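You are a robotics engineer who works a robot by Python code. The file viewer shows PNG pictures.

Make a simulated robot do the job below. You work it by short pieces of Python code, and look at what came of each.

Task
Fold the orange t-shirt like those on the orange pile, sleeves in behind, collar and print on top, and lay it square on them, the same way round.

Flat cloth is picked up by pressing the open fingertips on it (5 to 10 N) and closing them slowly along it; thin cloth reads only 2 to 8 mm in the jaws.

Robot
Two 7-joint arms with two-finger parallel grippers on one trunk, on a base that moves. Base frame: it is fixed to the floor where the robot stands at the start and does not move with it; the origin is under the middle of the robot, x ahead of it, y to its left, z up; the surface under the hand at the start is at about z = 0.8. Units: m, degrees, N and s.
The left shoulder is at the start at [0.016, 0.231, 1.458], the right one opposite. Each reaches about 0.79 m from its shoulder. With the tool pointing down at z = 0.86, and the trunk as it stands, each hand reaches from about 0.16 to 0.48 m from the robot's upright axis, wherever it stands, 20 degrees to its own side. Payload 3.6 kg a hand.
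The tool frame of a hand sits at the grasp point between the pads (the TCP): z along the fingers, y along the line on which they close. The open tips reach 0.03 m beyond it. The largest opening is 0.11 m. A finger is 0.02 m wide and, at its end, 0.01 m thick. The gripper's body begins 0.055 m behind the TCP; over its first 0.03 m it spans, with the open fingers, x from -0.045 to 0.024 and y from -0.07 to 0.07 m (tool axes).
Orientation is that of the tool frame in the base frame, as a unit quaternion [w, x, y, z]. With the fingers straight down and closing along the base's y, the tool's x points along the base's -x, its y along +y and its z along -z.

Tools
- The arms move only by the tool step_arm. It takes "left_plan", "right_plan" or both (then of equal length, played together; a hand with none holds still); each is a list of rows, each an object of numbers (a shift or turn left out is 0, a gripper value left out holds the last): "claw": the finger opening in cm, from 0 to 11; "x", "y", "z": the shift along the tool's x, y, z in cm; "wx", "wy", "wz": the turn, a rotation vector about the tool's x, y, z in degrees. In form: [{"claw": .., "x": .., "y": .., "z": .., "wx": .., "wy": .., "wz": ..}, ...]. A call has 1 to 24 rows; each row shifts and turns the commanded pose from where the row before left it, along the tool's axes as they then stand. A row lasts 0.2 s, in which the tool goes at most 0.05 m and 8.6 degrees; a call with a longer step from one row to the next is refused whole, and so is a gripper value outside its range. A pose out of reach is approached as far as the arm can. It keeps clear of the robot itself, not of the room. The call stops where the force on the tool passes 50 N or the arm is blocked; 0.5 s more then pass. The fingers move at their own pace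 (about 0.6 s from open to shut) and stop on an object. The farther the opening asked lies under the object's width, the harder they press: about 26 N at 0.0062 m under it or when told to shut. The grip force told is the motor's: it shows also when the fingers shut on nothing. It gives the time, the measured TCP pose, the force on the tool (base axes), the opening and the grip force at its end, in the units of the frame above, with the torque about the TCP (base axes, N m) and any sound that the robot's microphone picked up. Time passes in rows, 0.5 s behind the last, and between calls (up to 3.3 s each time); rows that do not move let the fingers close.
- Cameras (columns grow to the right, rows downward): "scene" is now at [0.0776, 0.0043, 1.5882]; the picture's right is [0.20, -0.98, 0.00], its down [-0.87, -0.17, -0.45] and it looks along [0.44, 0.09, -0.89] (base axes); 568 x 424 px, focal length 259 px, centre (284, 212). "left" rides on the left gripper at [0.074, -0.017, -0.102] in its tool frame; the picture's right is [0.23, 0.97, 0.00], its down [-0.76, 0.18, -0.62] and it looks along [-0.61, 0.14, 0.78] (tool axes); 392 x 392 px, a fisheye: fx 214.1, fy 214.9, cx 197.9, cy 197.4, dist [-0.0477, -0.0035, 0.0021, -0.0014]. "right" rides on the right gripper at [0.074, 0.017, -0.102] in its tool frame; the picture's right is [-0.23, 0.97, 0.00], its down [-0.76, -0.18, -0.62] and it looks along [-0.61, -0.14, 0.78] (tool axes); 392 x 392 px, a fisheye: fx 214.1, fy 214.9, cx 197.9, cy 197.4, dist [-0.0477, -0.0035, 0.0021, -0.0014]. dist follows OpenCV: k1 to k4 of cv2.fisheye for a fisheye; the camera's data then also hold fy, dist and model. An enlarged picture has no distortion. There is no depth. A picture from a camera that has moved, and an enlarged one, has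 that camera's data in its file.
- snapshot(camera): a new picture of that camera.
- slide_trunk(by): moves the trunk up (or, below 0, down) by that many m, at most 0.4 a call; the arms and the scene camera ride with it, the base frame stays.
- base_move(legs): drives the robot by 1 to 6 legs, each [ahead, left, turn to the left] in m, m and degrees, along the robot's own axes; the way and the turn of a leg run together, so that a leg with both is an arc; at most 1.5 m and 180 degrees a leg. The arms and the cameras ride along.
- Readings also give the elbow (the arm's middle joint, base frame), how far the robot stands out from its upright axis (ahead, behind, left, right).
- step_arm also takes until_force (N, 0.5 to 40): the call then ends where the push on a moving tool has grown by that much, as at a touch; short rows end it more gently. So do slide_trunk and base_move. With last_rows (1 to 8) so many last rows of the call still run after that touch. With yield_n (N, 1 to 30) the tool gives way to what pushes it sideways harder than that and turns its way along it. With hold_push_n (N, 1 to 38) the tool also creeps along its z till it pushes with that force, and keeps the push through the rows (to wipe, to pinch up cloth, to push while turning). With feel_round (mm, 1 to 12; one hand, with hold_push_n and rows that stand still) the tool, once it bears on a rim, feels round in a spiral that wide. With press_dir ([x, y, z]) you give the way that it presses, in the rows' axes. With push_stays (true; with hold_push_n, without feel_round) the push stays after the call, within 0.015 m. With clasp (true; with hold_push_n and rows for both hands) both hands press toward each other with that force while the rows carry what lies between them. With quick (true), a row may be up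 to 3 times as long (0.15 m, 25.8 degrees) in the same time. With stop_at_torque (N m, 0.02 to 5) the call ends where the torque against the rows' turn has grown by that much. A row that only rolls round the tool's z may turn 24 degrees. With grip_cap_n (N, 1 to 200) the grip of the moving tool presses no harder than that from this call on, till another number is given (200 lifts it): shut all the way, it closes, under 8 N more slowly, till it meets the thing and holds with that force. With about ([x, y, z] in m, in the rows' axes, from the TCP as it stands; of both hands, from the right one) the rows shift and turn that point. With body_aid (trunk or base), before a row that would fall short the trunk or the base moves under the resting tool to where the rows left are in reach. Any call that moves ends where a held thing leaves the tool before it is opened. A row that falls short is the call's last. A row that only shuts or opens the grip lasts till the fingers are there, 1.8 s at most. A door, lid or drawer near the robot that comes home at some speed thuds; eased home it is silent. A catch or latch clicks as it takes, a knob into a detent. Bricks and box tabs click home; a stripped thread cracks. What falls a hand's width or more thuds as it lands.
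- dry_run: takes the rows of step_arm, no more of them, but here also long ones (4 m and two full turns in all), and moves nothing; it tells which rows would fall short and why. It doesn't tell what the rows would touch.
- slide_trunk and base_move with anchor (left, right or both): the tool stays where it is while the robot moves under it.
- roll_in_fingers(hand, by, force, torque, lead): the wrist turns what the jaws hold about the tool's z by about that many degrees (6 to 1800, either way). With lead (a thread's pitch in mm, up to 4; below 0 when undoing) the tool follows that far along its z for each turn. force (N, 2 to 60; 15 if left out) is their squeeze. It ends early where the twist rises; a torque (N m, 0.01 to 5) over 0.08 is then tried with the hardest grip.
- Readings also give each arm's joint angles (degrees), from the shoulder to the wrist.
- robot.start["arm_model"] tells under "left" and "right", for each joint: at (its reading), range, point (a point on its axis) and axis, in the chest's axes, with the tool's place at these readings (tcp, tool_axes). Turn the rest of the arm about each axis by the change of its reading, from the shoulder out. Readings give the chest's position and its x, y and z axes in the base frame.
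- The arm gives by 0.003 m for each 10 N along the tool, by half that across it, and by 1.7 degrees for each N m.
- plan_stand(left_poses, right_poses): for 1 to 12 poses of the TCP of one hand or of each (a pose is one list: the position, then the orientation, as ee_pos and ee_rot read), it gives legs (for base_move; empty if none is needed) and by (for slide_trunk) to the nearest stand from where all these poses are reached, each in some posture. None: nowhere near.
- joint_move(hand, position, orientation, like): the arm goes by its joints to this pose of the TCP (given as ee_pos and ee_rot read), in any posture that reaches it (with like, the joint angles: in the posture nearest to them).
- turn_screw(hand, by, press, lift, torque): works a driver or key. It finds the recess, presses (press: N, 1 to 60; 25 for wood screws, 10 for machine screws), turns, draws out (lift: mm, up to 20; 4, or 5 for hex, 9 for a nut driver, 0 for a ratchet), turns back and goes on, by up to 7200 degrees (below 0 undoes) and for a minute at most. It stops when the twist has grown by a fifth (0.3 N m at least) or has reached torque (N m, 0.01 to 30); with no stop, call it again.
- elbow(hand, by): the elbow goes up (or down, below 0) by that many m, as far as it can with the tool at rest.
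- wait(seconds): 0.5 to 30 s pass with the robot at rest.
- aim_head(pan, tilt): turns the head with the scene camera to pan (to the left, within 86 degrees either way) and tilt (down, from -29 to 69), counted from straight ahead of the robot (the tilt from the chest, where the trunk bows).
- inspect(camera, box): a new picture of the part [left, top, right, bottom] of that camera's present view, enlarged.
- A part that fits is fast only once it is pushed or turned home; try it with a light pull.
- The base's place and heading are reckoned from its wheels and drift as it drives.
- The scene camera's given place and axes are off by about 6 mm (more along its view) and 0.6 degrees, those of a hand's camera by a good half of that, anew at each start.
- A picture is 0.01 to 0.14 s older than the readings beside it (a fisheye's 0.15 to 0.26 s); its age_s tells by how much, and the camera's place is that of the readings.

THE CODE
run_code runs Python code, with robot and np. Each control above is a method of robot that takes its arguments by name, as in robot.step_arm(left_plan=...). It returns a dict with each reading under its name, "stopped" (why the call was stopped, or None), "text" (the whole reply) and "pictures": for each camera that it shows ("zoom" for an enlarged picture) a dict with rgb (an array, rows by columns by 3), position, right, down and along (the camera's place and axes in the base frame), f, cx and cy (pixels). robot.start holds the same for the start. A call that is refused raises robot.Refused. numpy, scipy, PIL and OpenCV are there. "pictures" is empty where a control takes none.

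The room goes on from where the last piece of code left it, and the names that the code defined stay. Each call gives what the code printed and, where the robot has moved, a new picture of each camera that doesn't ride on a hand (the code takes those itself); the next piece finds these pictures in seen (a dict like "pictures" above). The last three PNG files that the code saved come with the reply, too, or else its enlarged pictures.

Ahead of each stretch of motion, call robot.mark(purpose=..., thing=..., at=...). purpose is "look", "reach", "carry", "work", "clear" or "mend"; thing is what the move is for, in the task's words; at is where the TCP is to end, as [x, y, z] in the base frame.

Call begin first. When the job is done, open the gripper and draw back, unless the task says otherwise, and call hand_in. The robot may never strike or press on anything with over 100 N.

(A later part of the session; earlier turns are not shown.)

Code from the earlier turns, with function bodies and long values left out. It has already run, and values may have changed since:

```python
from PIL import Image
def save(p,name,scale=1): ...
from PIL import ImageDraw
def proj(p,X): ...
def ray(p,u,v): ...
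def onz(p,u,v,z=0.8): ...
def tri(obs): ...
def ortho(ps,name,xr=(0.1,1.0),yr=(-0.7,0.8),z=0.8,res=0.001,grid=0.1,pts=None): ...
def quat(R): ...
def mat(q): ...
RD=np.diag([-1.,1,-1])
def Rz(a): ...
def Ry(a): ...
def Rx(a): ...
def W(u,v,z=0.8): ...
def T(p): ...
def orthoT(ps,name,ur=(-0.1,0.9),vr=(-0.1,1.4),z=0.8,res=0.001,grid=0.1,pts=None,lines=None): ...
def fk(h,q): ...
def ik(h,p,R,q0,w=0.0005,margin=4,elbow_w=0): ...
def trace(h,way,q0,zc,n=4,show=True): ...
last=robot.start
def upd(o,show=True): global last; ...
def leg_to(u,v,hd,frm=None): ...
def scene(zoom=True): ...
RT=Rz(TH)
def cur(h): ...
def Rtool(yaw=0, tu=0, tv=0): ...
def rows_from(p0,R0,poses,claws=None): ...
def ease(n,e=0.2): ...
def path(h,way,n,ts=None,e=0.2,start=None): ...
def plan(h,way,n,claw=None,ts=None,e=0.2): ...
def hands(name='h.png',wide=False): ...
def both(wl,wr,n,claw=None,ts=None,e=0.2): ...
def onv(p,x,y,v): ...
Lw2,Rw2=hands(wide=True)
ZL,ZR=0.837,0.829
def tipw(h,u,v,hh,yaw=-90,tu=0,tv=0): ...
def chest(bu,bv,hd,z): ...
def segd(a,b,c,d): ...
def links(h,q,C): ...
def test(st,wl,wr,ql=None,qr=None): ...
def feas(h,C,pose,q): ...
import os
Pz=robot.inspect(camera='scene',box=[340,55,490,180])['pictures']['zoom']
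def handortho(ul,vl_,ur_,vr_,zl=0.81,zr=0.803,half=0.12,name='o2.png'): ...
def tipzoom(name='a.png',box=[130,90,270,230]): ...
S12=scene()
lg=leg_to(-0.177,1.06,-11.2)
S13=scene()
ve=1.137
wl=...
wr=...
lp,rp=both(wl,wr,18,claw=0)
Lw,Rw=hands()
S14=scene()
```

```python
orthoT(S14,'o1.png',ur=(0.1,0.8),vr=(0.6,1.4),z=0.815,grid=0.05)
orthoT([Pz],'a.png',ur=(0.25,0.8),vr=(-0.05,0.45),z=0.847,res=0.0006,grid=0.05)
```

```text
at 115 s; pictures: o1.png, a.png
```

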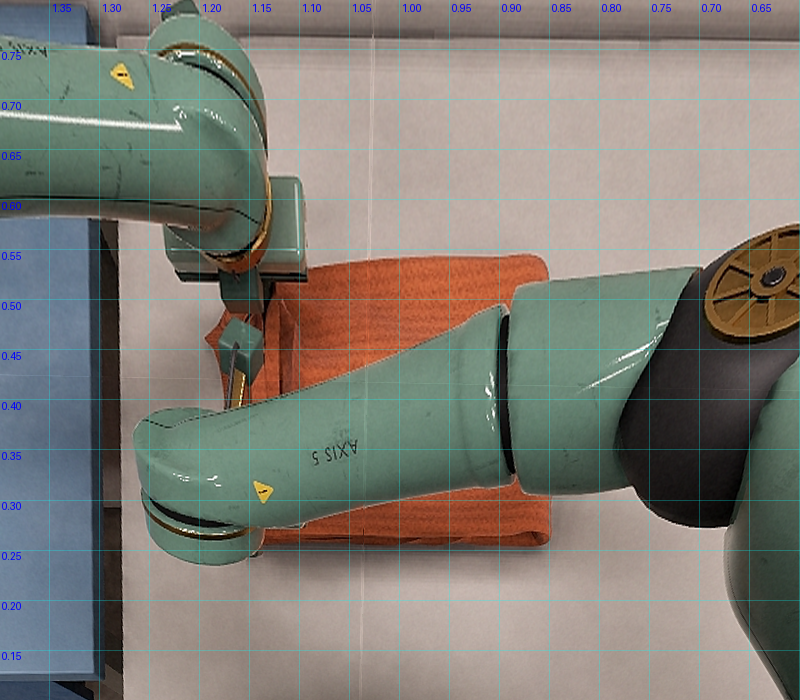

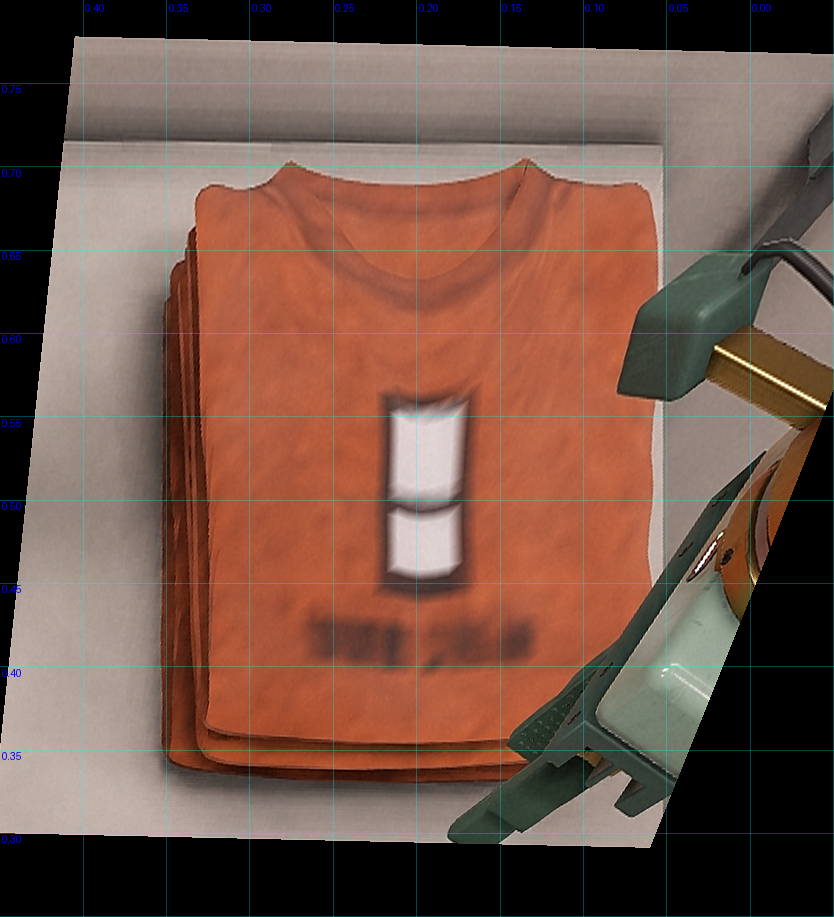

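```python
wl=[tipw('left',0.508,1.150,0.026,-180,30,0),tipw('left',0.507,1.158,0.055,-180,28,3),tipw('left',0.50,1.12,0.11,-180,20,10)]
wr=[tipw('right',0.288,1.150,0.026,-180,30,0),tipw('right',0.288,1.156,0.055,-180,30,3),tipw('right',0.293,1.12,0.11,-180,25,10)]
lp,rp=both(wl,wr,11,claw=[2.0]*7+[6.0]*4,ts=[0.2,0.5,1.0])
op=[{'claw':2.0}]
t=robot.dry_run(left_plan=op+lp,right_plan=op+rp)['text'];print(t)
if 'every row' in t:
    robot.mark(purpose='clear',thing='orange t-shirt, half fold',at=wl[-1][0].tolist())
    o=upd(robot.step_arm(left_plan=op+lp,right_plan=op+rp))
    Lw,Rw=hands(wide=True)
    S15=scene(); orthoT(S15,'o1.png',ur=(0.1,0.8),vr=(0.6,1.4),z=0.815,grid=0.05)
def Rt2(yaw,tu,tv):  # lean about the closing axis first, then about the fold edge
    return Rtool(yaw,tu,tv)
for hd in (-25,-32):
  for bv in (0.80,0.84,0.88):
    for tl,tr in ((8,15),(15,15)):
      print('hd',hd,'bv',bv,tl,tr,end='')
      test((-0.172,bv,hd,1.225),[tipw('left',0.497,0.865,0.01,-180,tl,20)],[tipw('right',0.297,0.865,0.01,-180,tr,20)],np.array([80,10,-100,40,70,-61,-90.]),np.array([80,-10,-110,70,-150,78,60.]))
```

```text
left max step cm 1.7 deg 2.3
right max step cm 1.7 deg 1.9
every row is in reach
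left T [0.49  1.116 0.944] F [-0.1, 0.2, -0.2] open 0.0605 grip 0.0 q [  92.   20. -105.   65.   95.  -85.  -94.] elb [0.246 1.3   1.2  ]
right T [0.281 1.114 0.936] F [-0.6, 0.5, 0.3] open 0.0605 grip 0.1 q [  90.   -7. -107.   88. -144.   76.   76.] elb [0.15  0.811 1.188]
stopped: None | base T [-0.173  1.055] hd -11.3 chest z 1.2304 out [0.69, 0.29, 0.4, 0.3] t 123.3
TEXT ["left joints allow a turn about the tool's z of: [70.0, -270.0]", "right joints allow a turn about the tool's z of: [110.0, -270.0]"]
hd -25 bv 0.8 8 15   [0.493 0.855 0.845] eL 0.000 eR 0.000 gap 0.144 [ 78.  28. -97.  55.  96. -96. -94.] [  64.  -21.  -93.   55. -139.   65.   39.]
hd -25 bv 0.8 15 15   [0.489 0.855 0.844] eL 0.000 eR 0.000 gap 0.125 [  80.   32. -101.   65.   89.  -92.  -87.] [  64.  -21.  -93.   55. -139.   65.   39.]
hd -25 bv 0.84 8 15   [0.493 0.855 0.845] eL 0.000 eR 0.000 gap 0.142 [ 78.  21. -94.  46.  95. -98. -94.] [  70.  -14.  -99.   62. -131.   61.   43.]
hd -25 bv 0.84 15 15   [0.489 0.855 0.844] eL 0.000 eR 0.000 gap 0.125 [ 79.  25. -99.  58.  89. -94. -87.] [  70.  -14.  -99.   62. -131.   61.   43.]
hd -25 bv 0.88 8 15   [0.493 0.855 0.845] eL 0.000 eR 0.000 gap 0.137 [ 76.  11. -89.  33.  92. -98. -99.] [  71.   -8.  -99.   68. -130.   60.   42.]
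hd -25 bv 0.88 15 15   [0.489 0.855 0.844] eL 0.000 eR 0.000 gap 0.125 [ 78.  17. -96.  48.  89. -95. -89.] [  71.   -8.  -99.   68. -130.   60.   42.]
hd -32 bv 0.8 8 15   [0.493 0.855 0.845] eL 0.000 eR 0.024 gap 0.168 [  80.   41. -100.   67.   97.  -95.  -88.] [  59.  -21.  -90.   59. -144.   64.   36.]
hd -32 bv 0.8 15 15   [0.489 0.855 0.844] eL 0.000 eR 0.024 gap 0.146 [  80.   44. -103.   75.   89.  -92.  -82.] [  59.  -21.  -90.   59. -144.   64.   36.]
hd -32 bv 0.84 8 15   [0.493 0.855 0.845] eL 0.000 eR 0.006 gap 0.151 [ 79.  35. -99.  61.  98. -97. -87.] [  62.  -21.  -90.   55. -140.   66.   31.]
hd -32 bv 0.84 15 15   [0.489 0.855 0.844] eL 0.000 eR 0.006 gap 0.131 [  80.   37. -102.   69.   91.  -93.  -81.] [  62.  -21.  -90.   55. -140.   66.   31.]
hd -32 bv 0.88 8 15   [0.493 0.855 0.845] eL 0.000 eR 0.000 gap 0.146 [ 78.  27. -96.  52.  98. -99. -88.] [  69.  -17.  -98.   57. -127.   61.   32.]
hd -32 bv 0.88 15 15   [0.489 0.855 0.844] eL 0.000 eR 0.000 gap 0.125 [  79.   30. -100.   62.   92.  -95.  -81.] [  69.  -17.  -98.   57. -127.   61.   32.]
at 124 s; pictures: scene, h.png, o1.png
```

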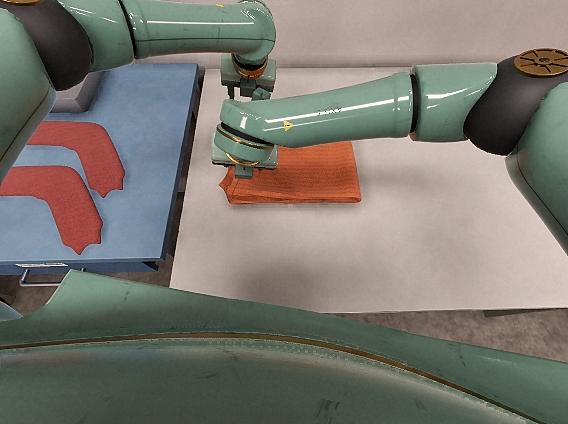

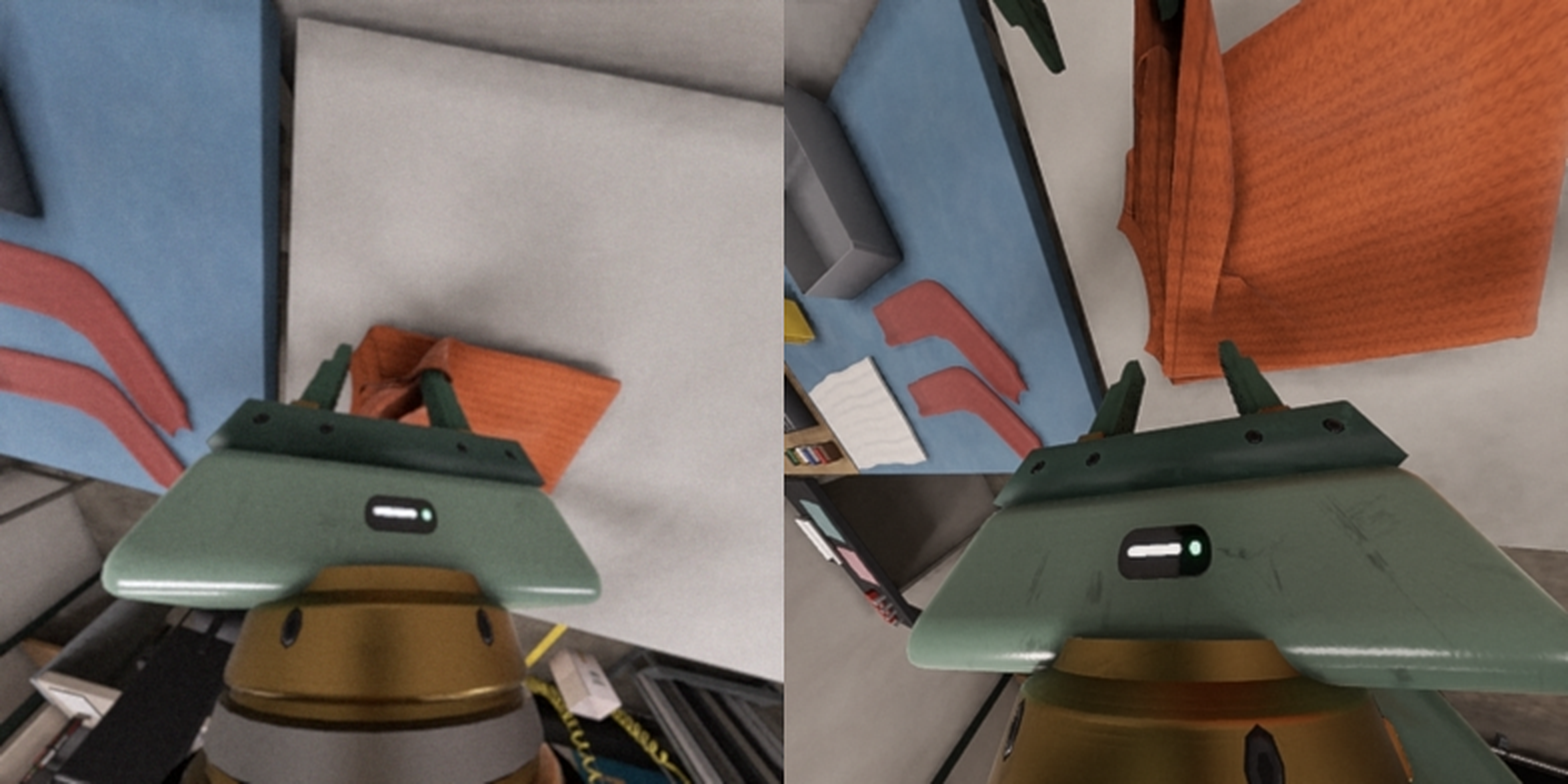

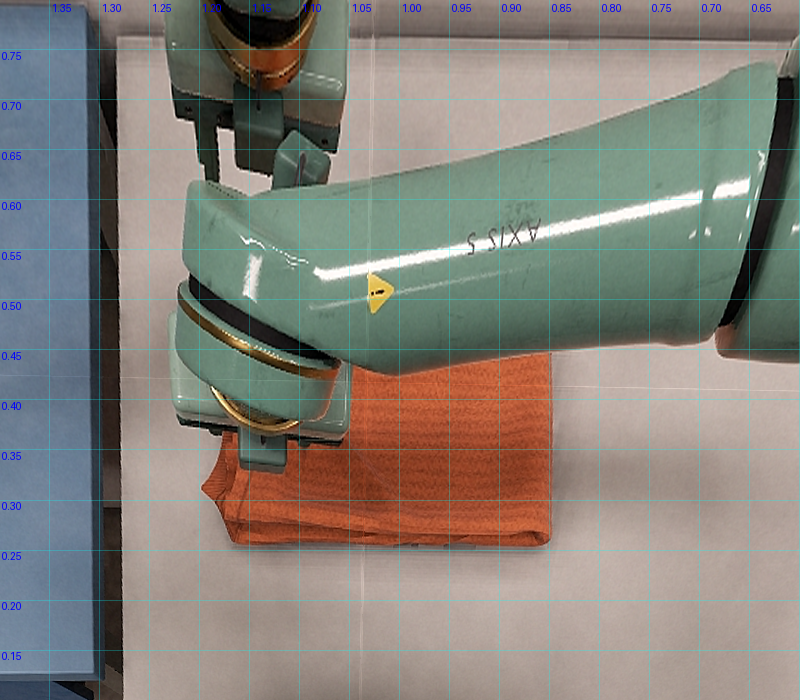

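```python
z2=robot.inspect(camera='left',box=[140,110,300,240])['pictures']['zoom']; z=robot.inspect(camera='right',box=[110,0,290,170])['pictures']['zoom']
Image.fromarray(np.hstack([z2['rgb'],z['rgb']])).resize((1568,784),Image.LANCZOS).save('a.png')
z=robot.inspect(camera='right',box=[130,0,230,60])['pictures']['zoom']; save(z,'b.png',2)
z=robot.inspect(camera='scene',box=[210,60,300,130])['pictures']['zoom']; save(z,'c.png',2)
```

```text
at 124 s; pictures: a.png, b.png, c.png
```

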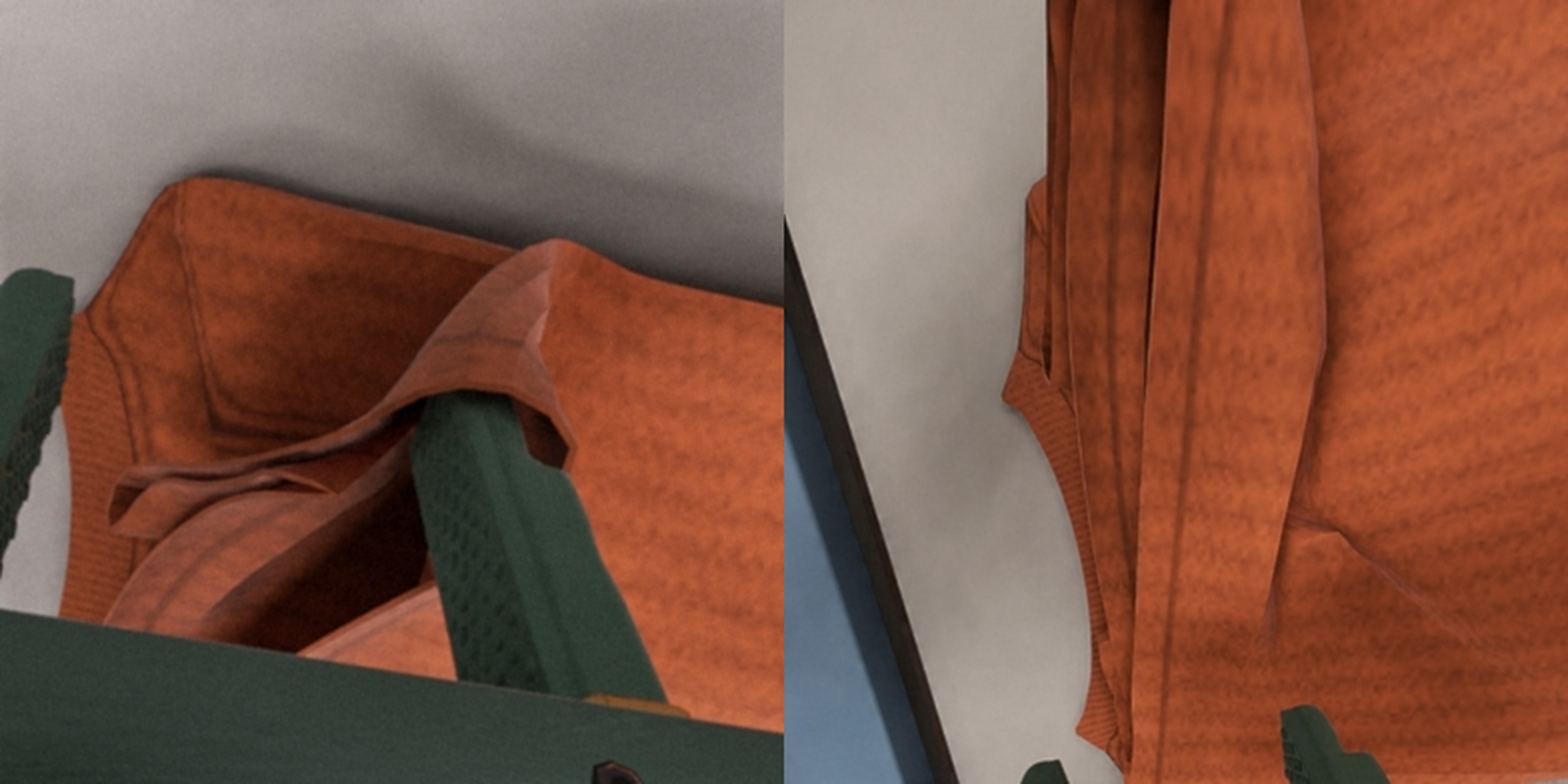

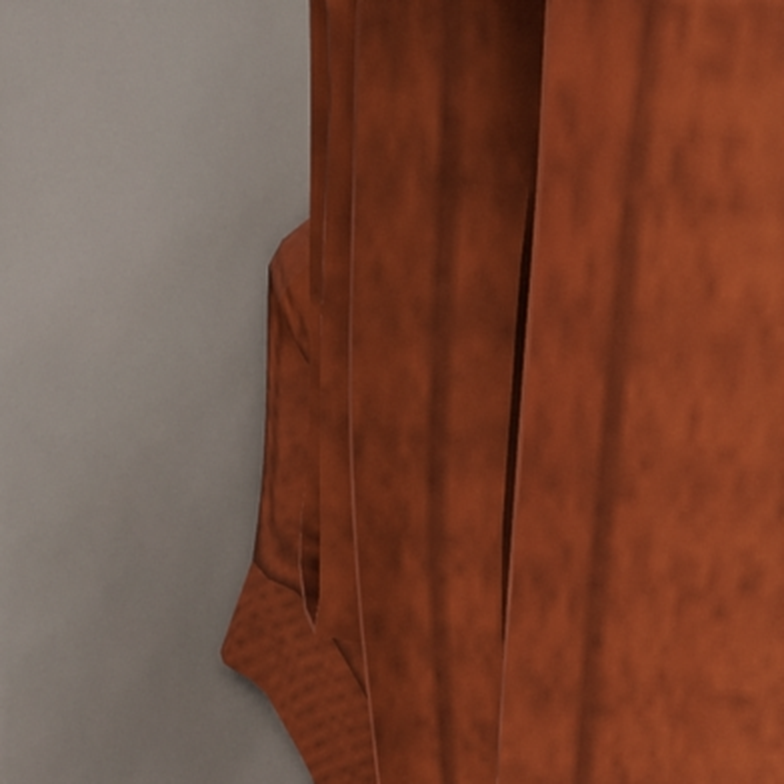

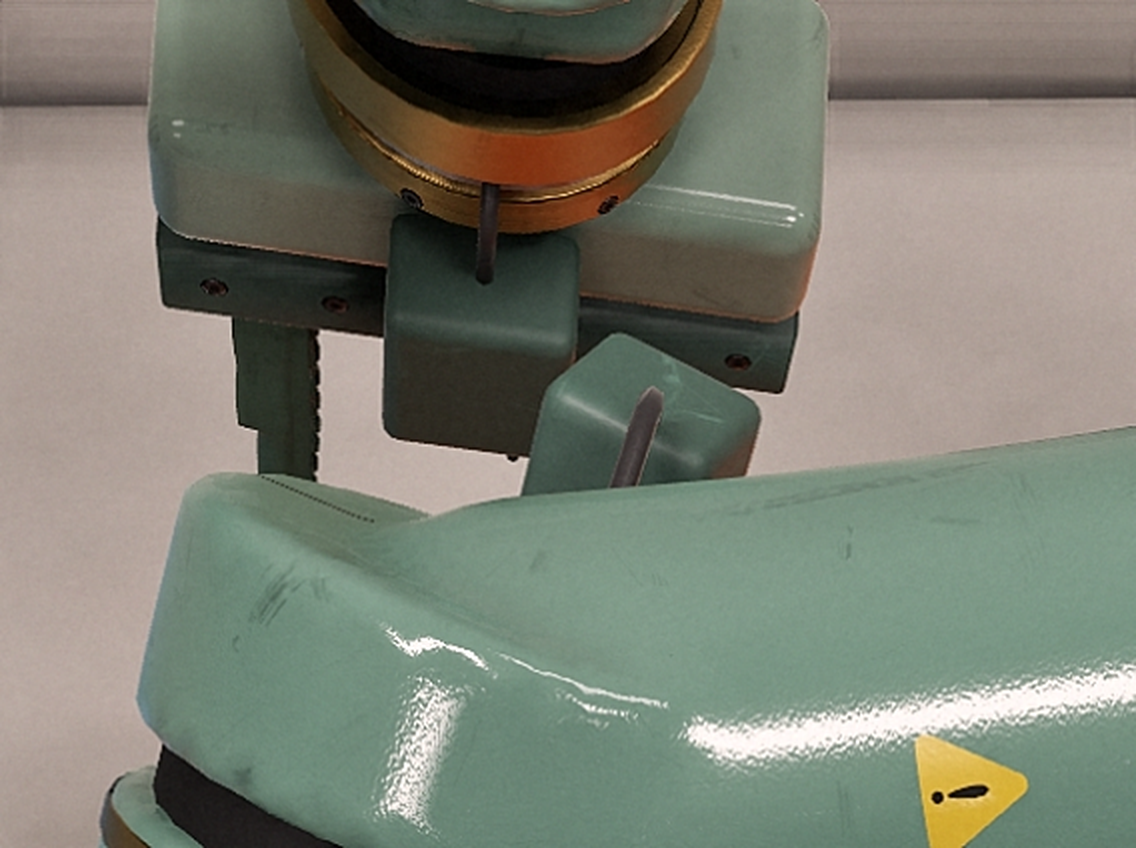

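```python
wl=[tipw('left',0.506,1.150,0.065,-180,16,-5),tipw('left',0.506,1.160,0.026,-180,12,-18),tipw('left',0.494,1.180,0.028,-180,9,-24),tipw('left',0.488,1.205,0.055,-180,8,-24)]
lp=plan('left',wl,18,claw=[5,4.4,3.8,3.2,2.6,2.0]+[2.0]*12,ts=[0.3,0.55,0.78,1.0])
t=robot.dry_run(left_plan=lp)['text'];print(t)
if 'every row' in t:
    robot.mark(purpose='mend',thing='orange t-shirt, hem corner caught on a finger',at=wl[-1][0].tolist())
    o=upd(robot.step_arm(left_plan=lp))
    Lw,Rw=hands(wide=True)
    z2=robot.inspect(camera='left',box=[140,110,300,240])['pictures']['zoom']; z=robot.inspect(camera='right',box=[110,0,290,170])['pictures']['zoom']
    Image.fromarray(np.hstack([z2['rgb'],z['rgb']])).resize((1568,784),Image.LANCZOS).save('a.png')
```

```text
left max step cm 1.4 deg 3.6
every row is in reach
left T [0.483 1.217 0.889] F [0.3, -0.4, -0.6] open 0.0203 grip 0.0 q [  76.   41.  -85.   60.  117.  -66. -137.] elb [0.205 1.413 1.141]
right T [0.281 1.115 0.936] F [-0.5, 0.3, 0.3] open 0.0605 grip 0.0 q [  90.   -7. -107.   88. -144.   76.   76.] elb [0.15  0.811 1.188]
stopped: None | base T [-0.173  1.055] hd -11.3 chest z 1.2308 out [0.68, 0.29, 0.49, 0.3] t 127.7
TEXT ["left joints allow a turn about the tool's z of: [40.0, -330.0]"]
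at 128 s; pictures: scene, h.png, a.png
```

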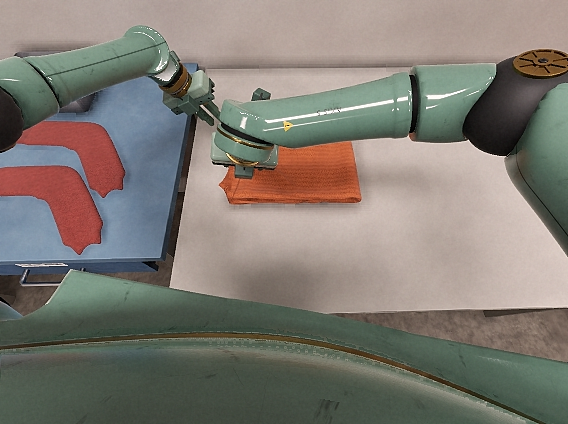

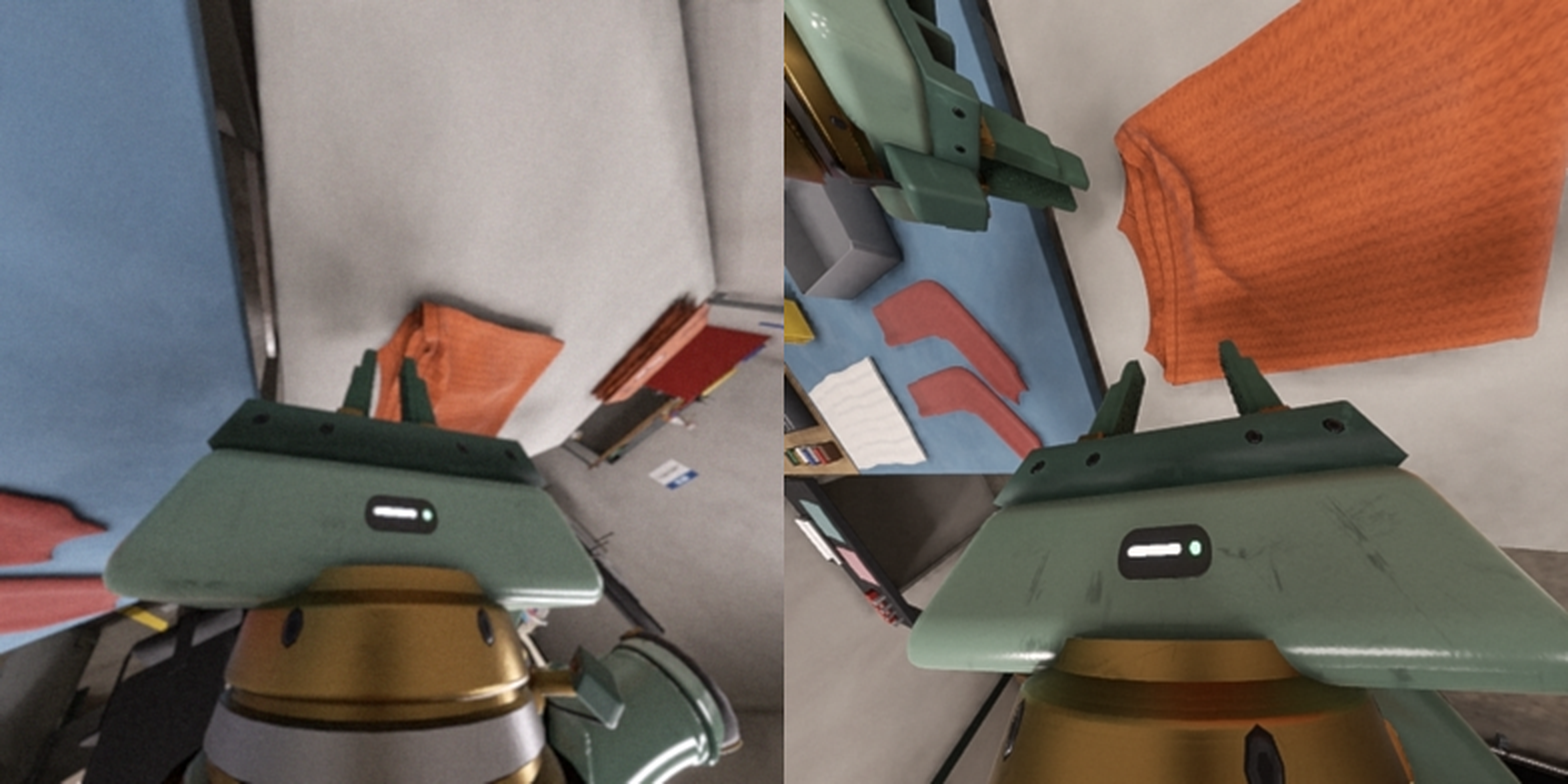

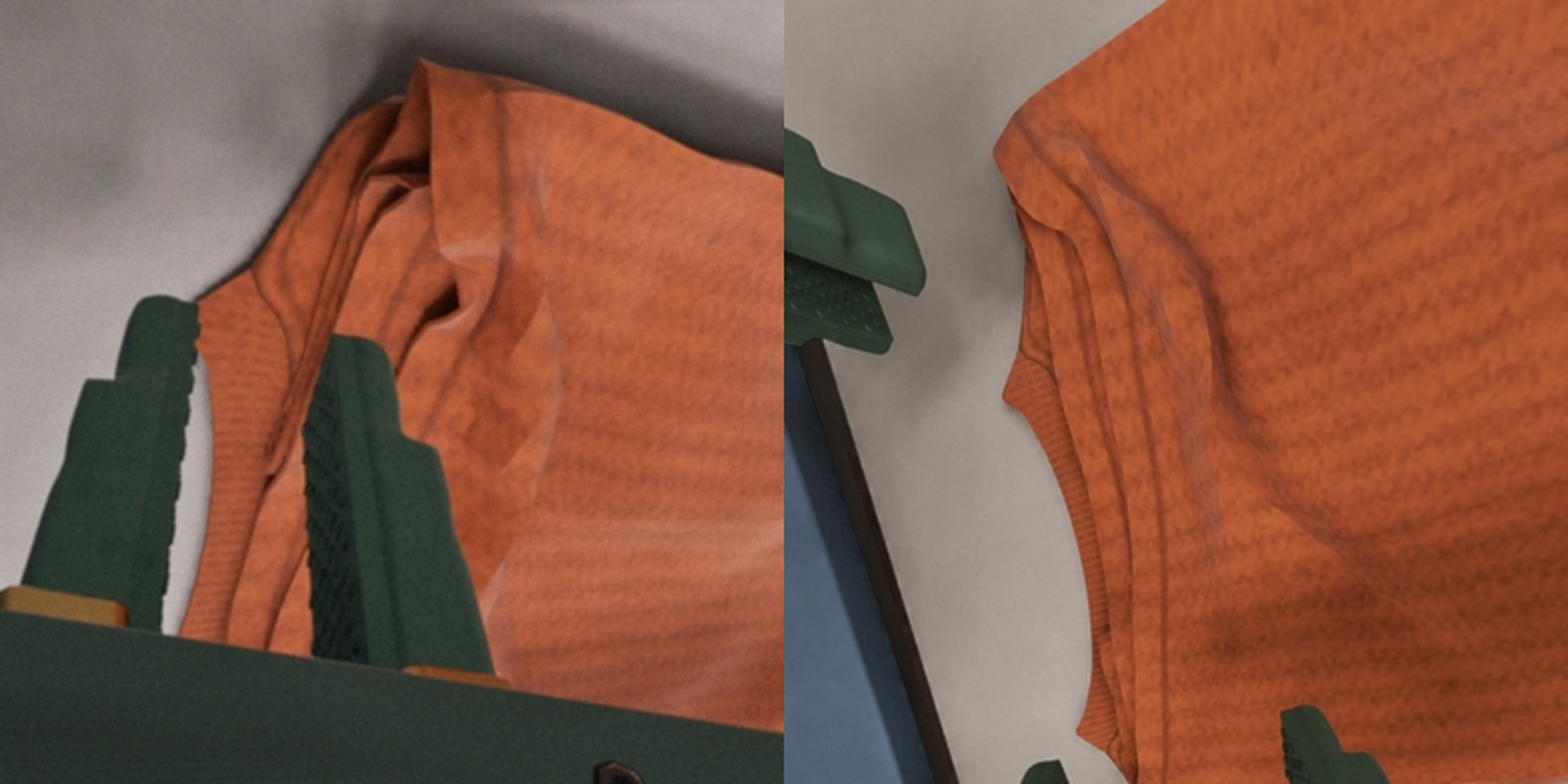

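```python
cp=W(-0.265,0.853,1.4313); cR=np.array([[0.9792,-0.2024,-0.0164],[0.2024,0.9793,0.0],[0.016,-0.0033,0.9999]]).T
im=Image.fromarray(Lw2['rgb']).resize((392*4,392*4),Image.LANCZOS); d=ImageDraw.Draw(im)
for x in (0.08,0.10,0.12,0.14,0.16):
    P=[cp+cR@np.array([x,0,z]) for z in np.arange(-0.5,-0.09,0.05)]; uv=proj(Lw2,np.array(P))*4+2
    d.line([tuple(q) for q in uv],fill=(255,255,0)); d.text(tuple(uv[0]),'%.2f'%x,fill=(255,255,0))
    for q,z in zip(uv,np.arange(-0.5,-0.09,0.05)):
        d.ellipse([q[0]-2,q[1]-2,q[0]+2,q[1]+2],fill=(255,0,0))
        if x==0.16: d.text((q[0]+5,q[1]),'%.2f'%z,fill=(0,255,255))
im.crop((400,500,900,1000)).resize((1000,1000),Image.LANCZOS).save('a.png')
def Rfin(phi,tu,az=90):
    return RT@Rz(az-90)@Ry(-phi)@Rx(tu)@Rz(-90)@RD
def tipR(h,u,v,hh,R):
    z0=(ZL if h=='left' else ZR)-0.03
    return (W(u,v,z0+hh)-0.03*R[:,2],R)
for zc in (1.20,1.14):
  for phi in (70,85):
    C=chest(-0.165,0.16,0,zc)
    for h,v,tu,q0 in (('left',0.295,8,[90,0,-90,40,90,-30,-50.]),('right',0.095,15,[90,0,-90,40,-130,30,-60.])):
        q=np.array(q0);lim=None
        for u in np.arange(0.62,0.78,0.01):
            q2,e=feas(h,C,tipR(h,u,v,0.375,Rfin(phi,tu)),q)
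            if e<0.002:q=q2;lim=u
        print(zc,phi,h,lim,np.round(q))
```

```text
1.2 70 left 0.6900000000000001 [100.  -2. -72.  24.  39. -51. -27.]
1.2 70 right 0.6900000000000001 [ 103.   -1.  -92.   22. -109.   28.  -74.]
1.2 85 left 0.7100000000000001 [ 97.  -8. -78.  11.  10. -32.  -6.]
1.2 85 right 0.7000000000000001 [  94.    1.  -74.   28. -162.   16.  -41.]
1.14 70 left 0.7000000000000001 [109.  -1. -70.  27.  45. -58. -30.]
1.14 70 right 0.7000000000000001 [ 113.    1.  -93.   26. -110.   35.  -74.]
1.14 85 left 0.7200000000000001 [103.  -0. -71.  28.  18. -45. -13.]
1.14 85 right 0.7200000000000001 [ 108.    1.  -95.   26. -136.   15.  -43.]
at 128 s; pictures: a.png
```

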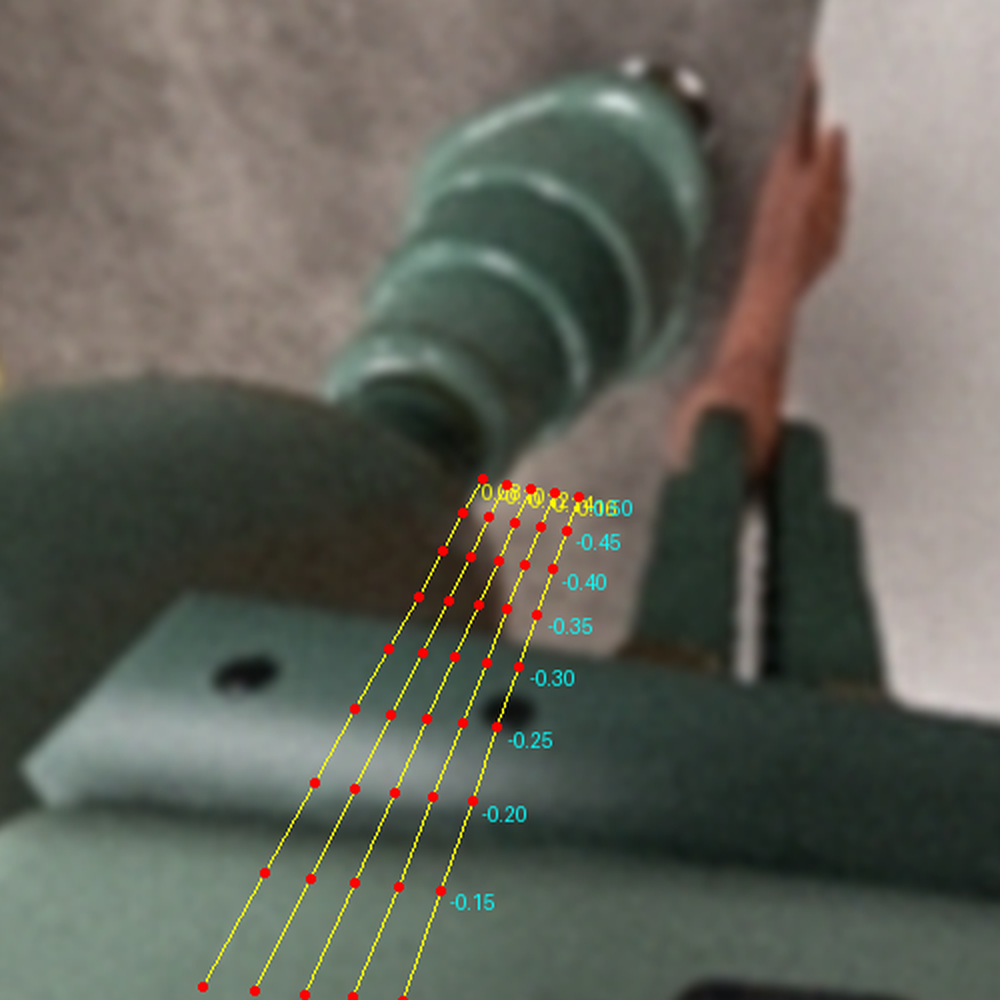

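```python
wl=[tipw('left',0.488,1.21,0.085,-180,9,-15),tipw('left',0.485,1.215,0.11,-180,10,12)]
lp=plan('left',wl,8,claw=6.0)
t=robot.dry_run(left_plan=lp)['text'];print(t)
if 'every row' in t:
    robot.mark(purpose='reach',thing='folded orange t-shirt, its folded edge',at=W(0.497,0.865,0.9).tolist())
    o=upd(robot.step_arm(left_plan=lp))
    lg=leg_to(-0.174,0.845,-25); print(lg)
    o=upd(robot.base_move(legs=[lg]))
    Lw,Rw=hands(wide=True)
    S16=scene(); orthoT(S16,'o1.png',ur=(0.1,0.8),vr=(0.6,1.4),z=0.815,grid=0.05)
    l,r=handortho(0.497,0.865,0.297,0.865,zl=0.82,zr=0.812)
    os.remove('/tmp/t.png')
```

```text
left max step cm 1.8 deg 5.3
every row is in reach
left T [0.481 1.21  0.946] F [0.3, 0.6, 0.3] open 0.0605 grip 0.1 q [  92.   31. -103.   67.  104.  -92. -102.] elb [0.237 1.358 1.203]
right T [0.281 1.115 0.936] F [-0.4, 0.3, 0.2] open 0.0605 grip 0.0 q [  90.   -7. -107.   88. -144.   76.   76.] elb [0.15  0.811 1.188]
stopped: None | base T [-0.173  1.055] hd -11.3 chest z 1.231 out [0.69, 0.29, 0.45, 0.3] t 129.7
TEXT ["left joints allow a turn about the tool's z of: [70.0, -280.0]"]
[0.06447685292799313, -0.20063784755183092, -13.700000000000001]
left T [0.496 0.839 0.946] F [0.0, 0.3, 0.4] open 0.0605 grip 0.0 q [  92.   30. -103.   67.  105.  -92. -102.] elb [0.295 1.04  1.203]
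right T [0.28  0.795 0.935] F [-0.4, 0.7, 0.4] open 0.0605 grip 0.1 q [  90.   -7. -107.   88. -144.   76.   76.] elb [0.081 0.53  1.188]
stopped: None | base T [-0.169  0.844] hd -24.8 chest z 1.2309 out [0.69, 0.32, 0.45, 0.3] t 131.9
at 132 s; pictures: scene, h.png, o1.png, o2.png
```

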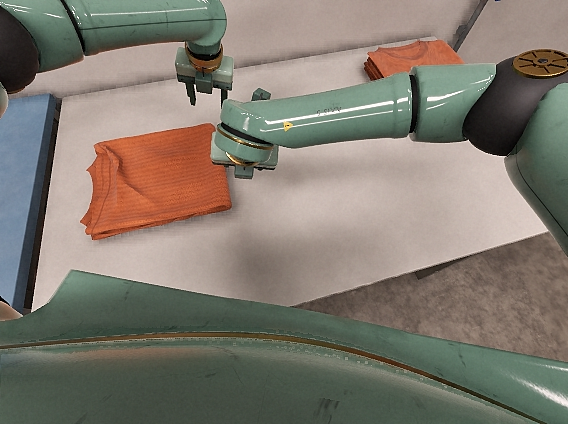

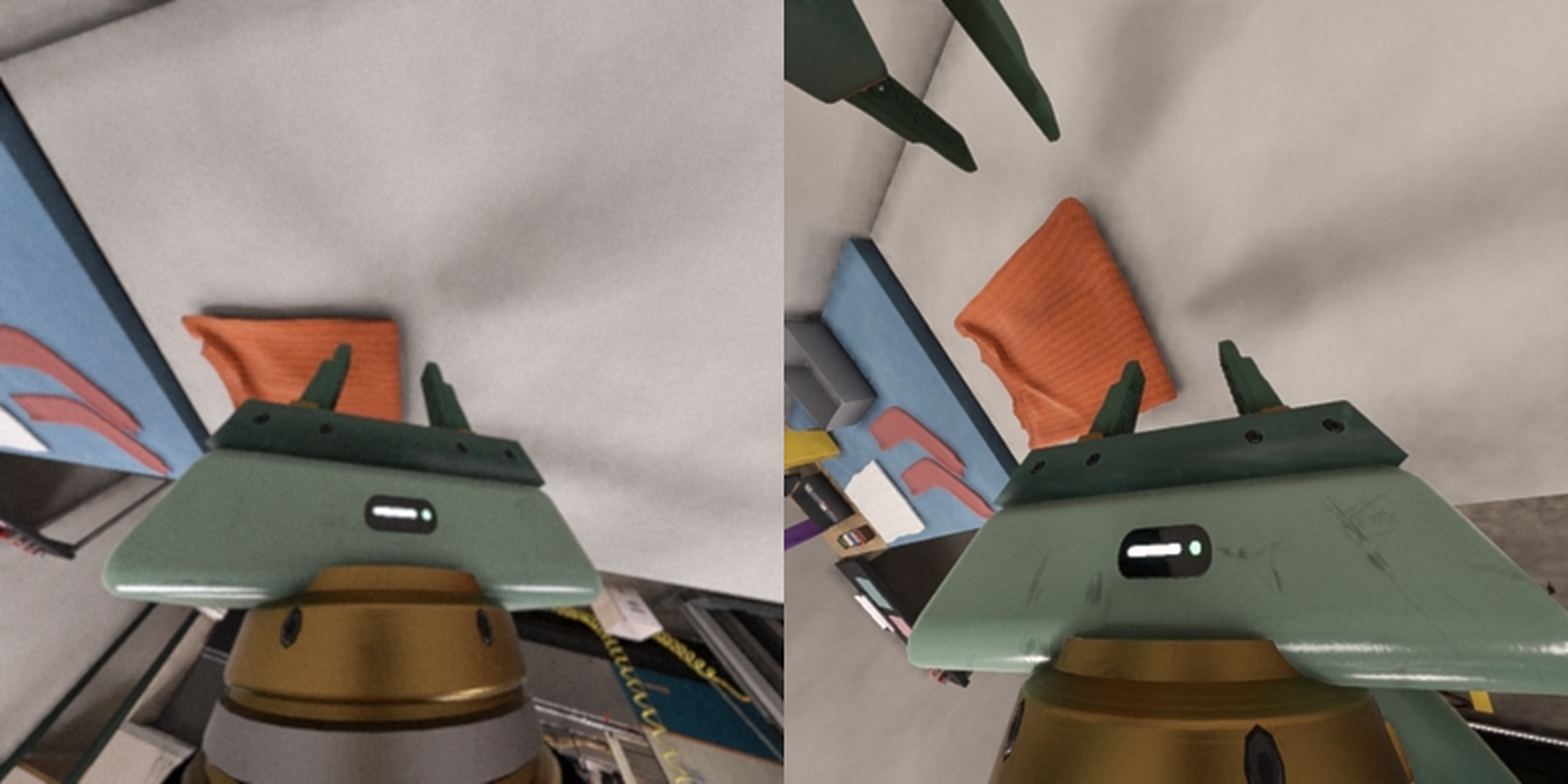

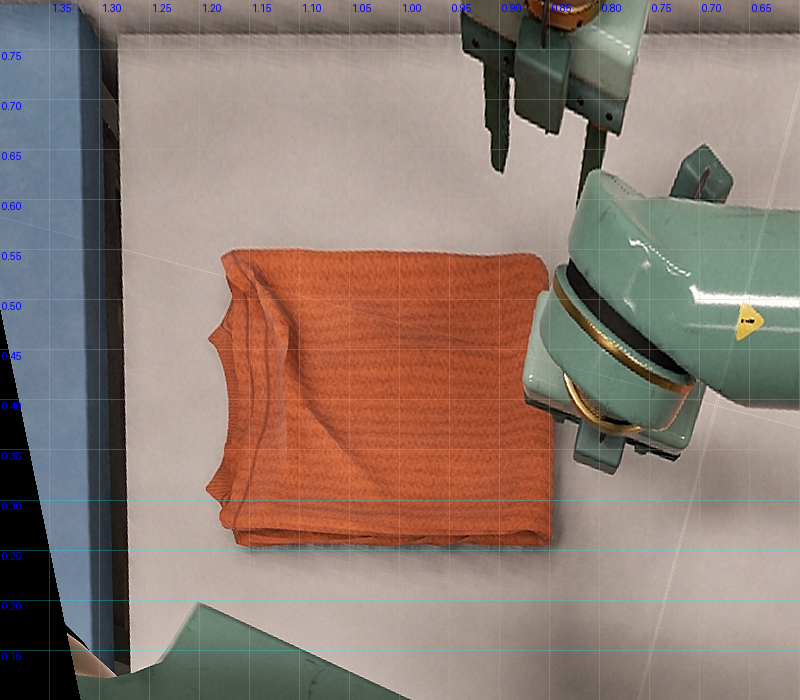

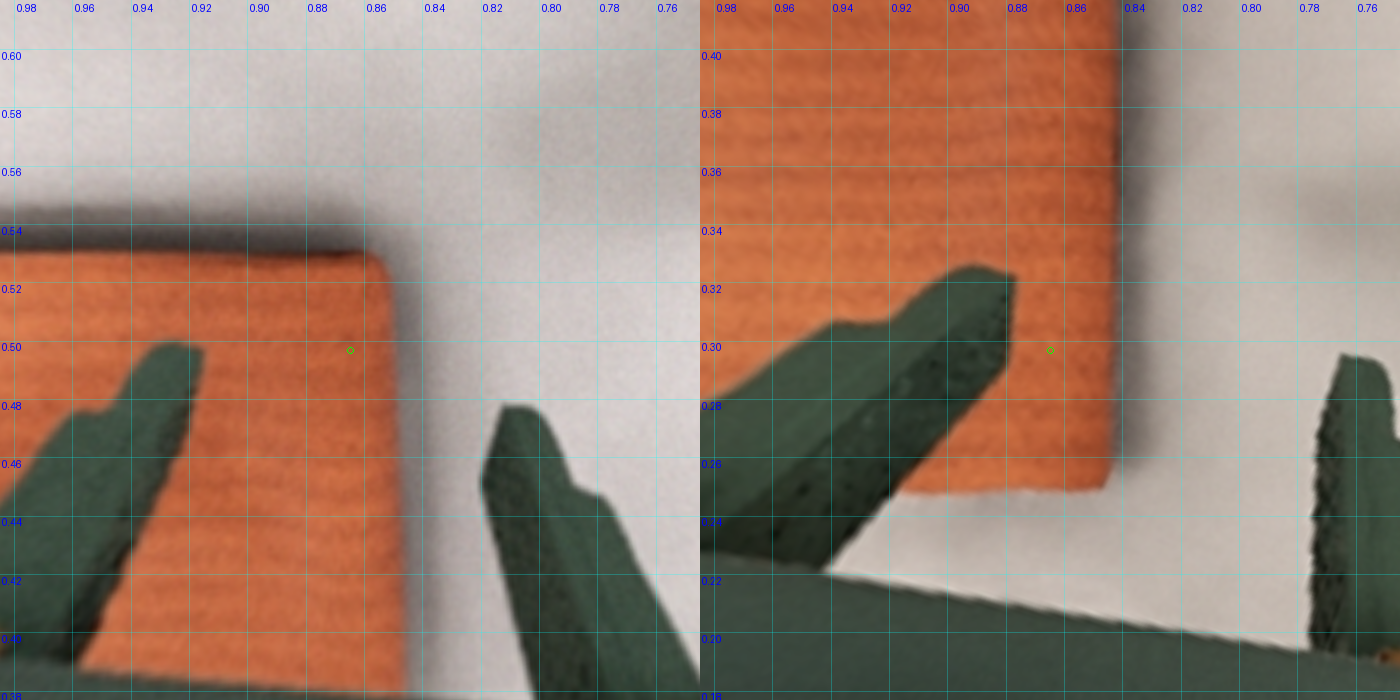

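```python
TUL,TUR,TV=8,14,15
wl=[tipw('left',0.498,0.864,0.055,-180,TUL,TV),tipw('left',0.498,0.865,0.02,-180,TUL,TV)]
wr=[tipw('right',0.291,0.857,0.055,-180,TUR,TV),tipw('right',0.291,0.860,0.02,-180,TUR,TV)]
lp,rp=both(wl,wr,9,claw=6.2,ts=[0.65,1])
t=robot.dry_run(left_plan=lp,right_plan=rp)['text'];print(t)
if 'every row' in t:
    robot.mark(purpose='reach',thing='folded orange t-shirt, its folded edge',at=wl[-1][0].tolist())
    o=upd(robot.step_arm(left_plan=lp,right_plan=rp))
    pd=((cur('left')[1].T+cur('right')[1].T)@np.array([0,0,-0.5])).tolist(); print(pd)
    o=upd(robot.step_arm(left_plan=[{}]*8,right_plan=[{}]*8,hold_push_n=7,press_dir=pd))
    for h in ('left','right'): print(RT.T@np.array(o[h+'_wrist_torque']))
    tipzoom(box=[110,70,290,250])
```

```text
left max step cm 1.3 deg 3.0
right max step cm 1.7 deg 4.0
every row is in reach
left T [0.494 0.857 0.856] F [0.3, 0.7, 0.7] open 0.0605 grip 0.1 q [  82.   23. -104.   50.  103.  -89.  -96.] elb [0.285 1.003 1.15 ]
right T [0.283 0.853 0.847] F [-0.2, 0.2, 0.3] open 0.0605 grip 0.1 q [  76.  -16. -106.   63. -126.   62.   46.] elb [0.071 0.587 1.117]
stopped: None | base T [-0.168  0.844] hd -24.8 chest z 1.2309 out [0.68, 0.32, 0.41, 0.31] t 134.1
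TEXT ["left joints allow a turn about the tool's z of: [70.0, -270.0]", "right joints allow a turn about the tool's z of: [150.0, -220.0]"]
[-0.18360210503451857, 0.26026789769960795, 0.9465324874880727]
left T [0.493 0.858 0.847] F [0.0, 3.8, 7.4] open 0.062 grip 0.0 q [  81.   22. -104.   48.  102.  -88.  -98.] elb [0.282 1.001 1.144]
right T [0.283 0.854 0.838] F [0.3, 1.9, 6.5] open 0.0624 grip 0.1 q [  74.  -16. -106.   61. -127.   61.   46.] elb [0.068 0.592 1.112]
stopped: None | base T [-0.168  0.844] hd -24.8 chest z 1.231 out [0.68, 0.32, 0.4, 0.31] t 136.0
TEXT ["left joints allow a turn about the tool's z of: [70.0, -280.0]", "right joints allow a turn about the tool's z of: [150.0, -220.0]"]
[-0.108  0.028 -0.03 ]
[-0.178 -0.028 -0.01 ]
at 136 s; pictures: scene, a.png
```

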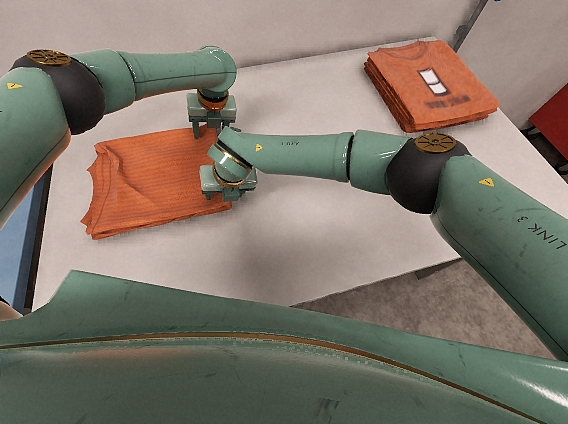

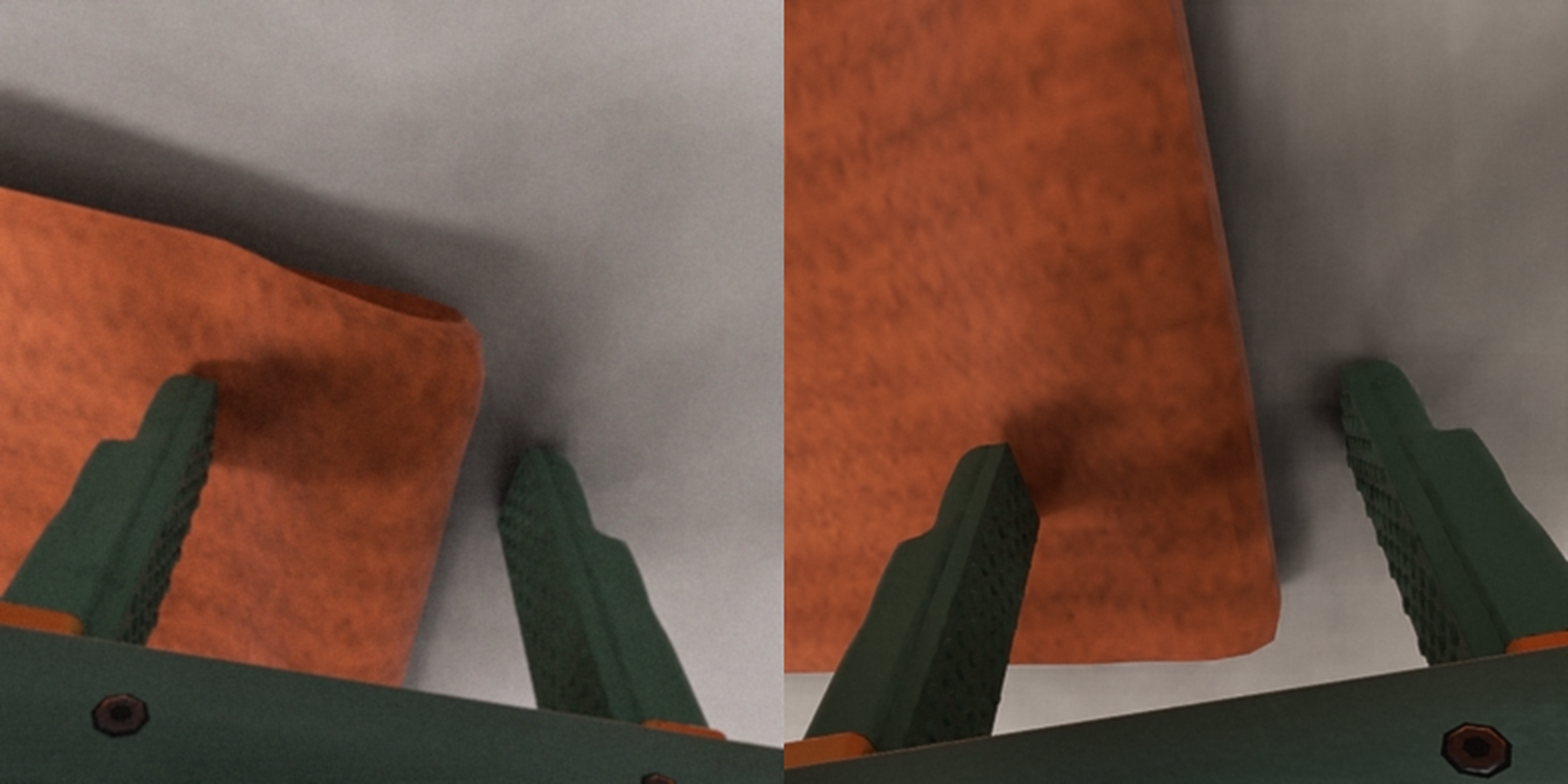

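```python
robot.mark(purpose='work',thing='folded orange t-shirt, pinch its folded edge',at=list(last['left_ee_pos']))
cl=[5.6,5.0,4.4,3.8,3.2,2.6,2.0,1.4,0,0]
def crow(h):
    dn=cur(h)[1].T@np.array([0,0,-1.]); rows=[]
    for i,c in enumerate(cl):
        k=0.075 if i<6 else 0
        rows.append(dict(claw=c,x=float(dn[0]*k),y=float(dn[1]*k),z=float(dn[2]*k)))
    return rows
o=upd(robot.step_arm(left_plan=crow('left'),right_plan=crow('right'),hold_push_n=7,press_dir=pd))
tipzoom(box=[110,70,290,250])
S17=scene(); orthoT(S17,'o1.png',ur=(0.1,0.8),vr=(0.6,1.4),z=0.815,grid=0.05)
```

```text
left T [0.492 0.857 0.846] F [-0.3, 2.0, 7.3] open 0.0078 grip 13.0 q [  81.   22. -104.   48.  101.  -88.  -97.] elb [0.282 0.998 1.143]
right T [0.284 0.853 0.837] F [0.5, 0.9, 8.0] open 0.0074 grip 18.8 q [  74.  -16. -106.   61. -126.   61.   45.] elb [0.068 0.591 1.11 ]
stopped: None | base T [-0.168  0.844] hd -24.8 chest z 1.231 out [0.68, 0.32, 0.4, 0.31] t 149.5
TEXT ["left joints allow a turn about the tool's z of: [70.0, -270.0]", "right joints allow a turn about the tool's z of: [150.0, -220.0]"]
at 149 s; pictures: scene, a.png, o1.png
```

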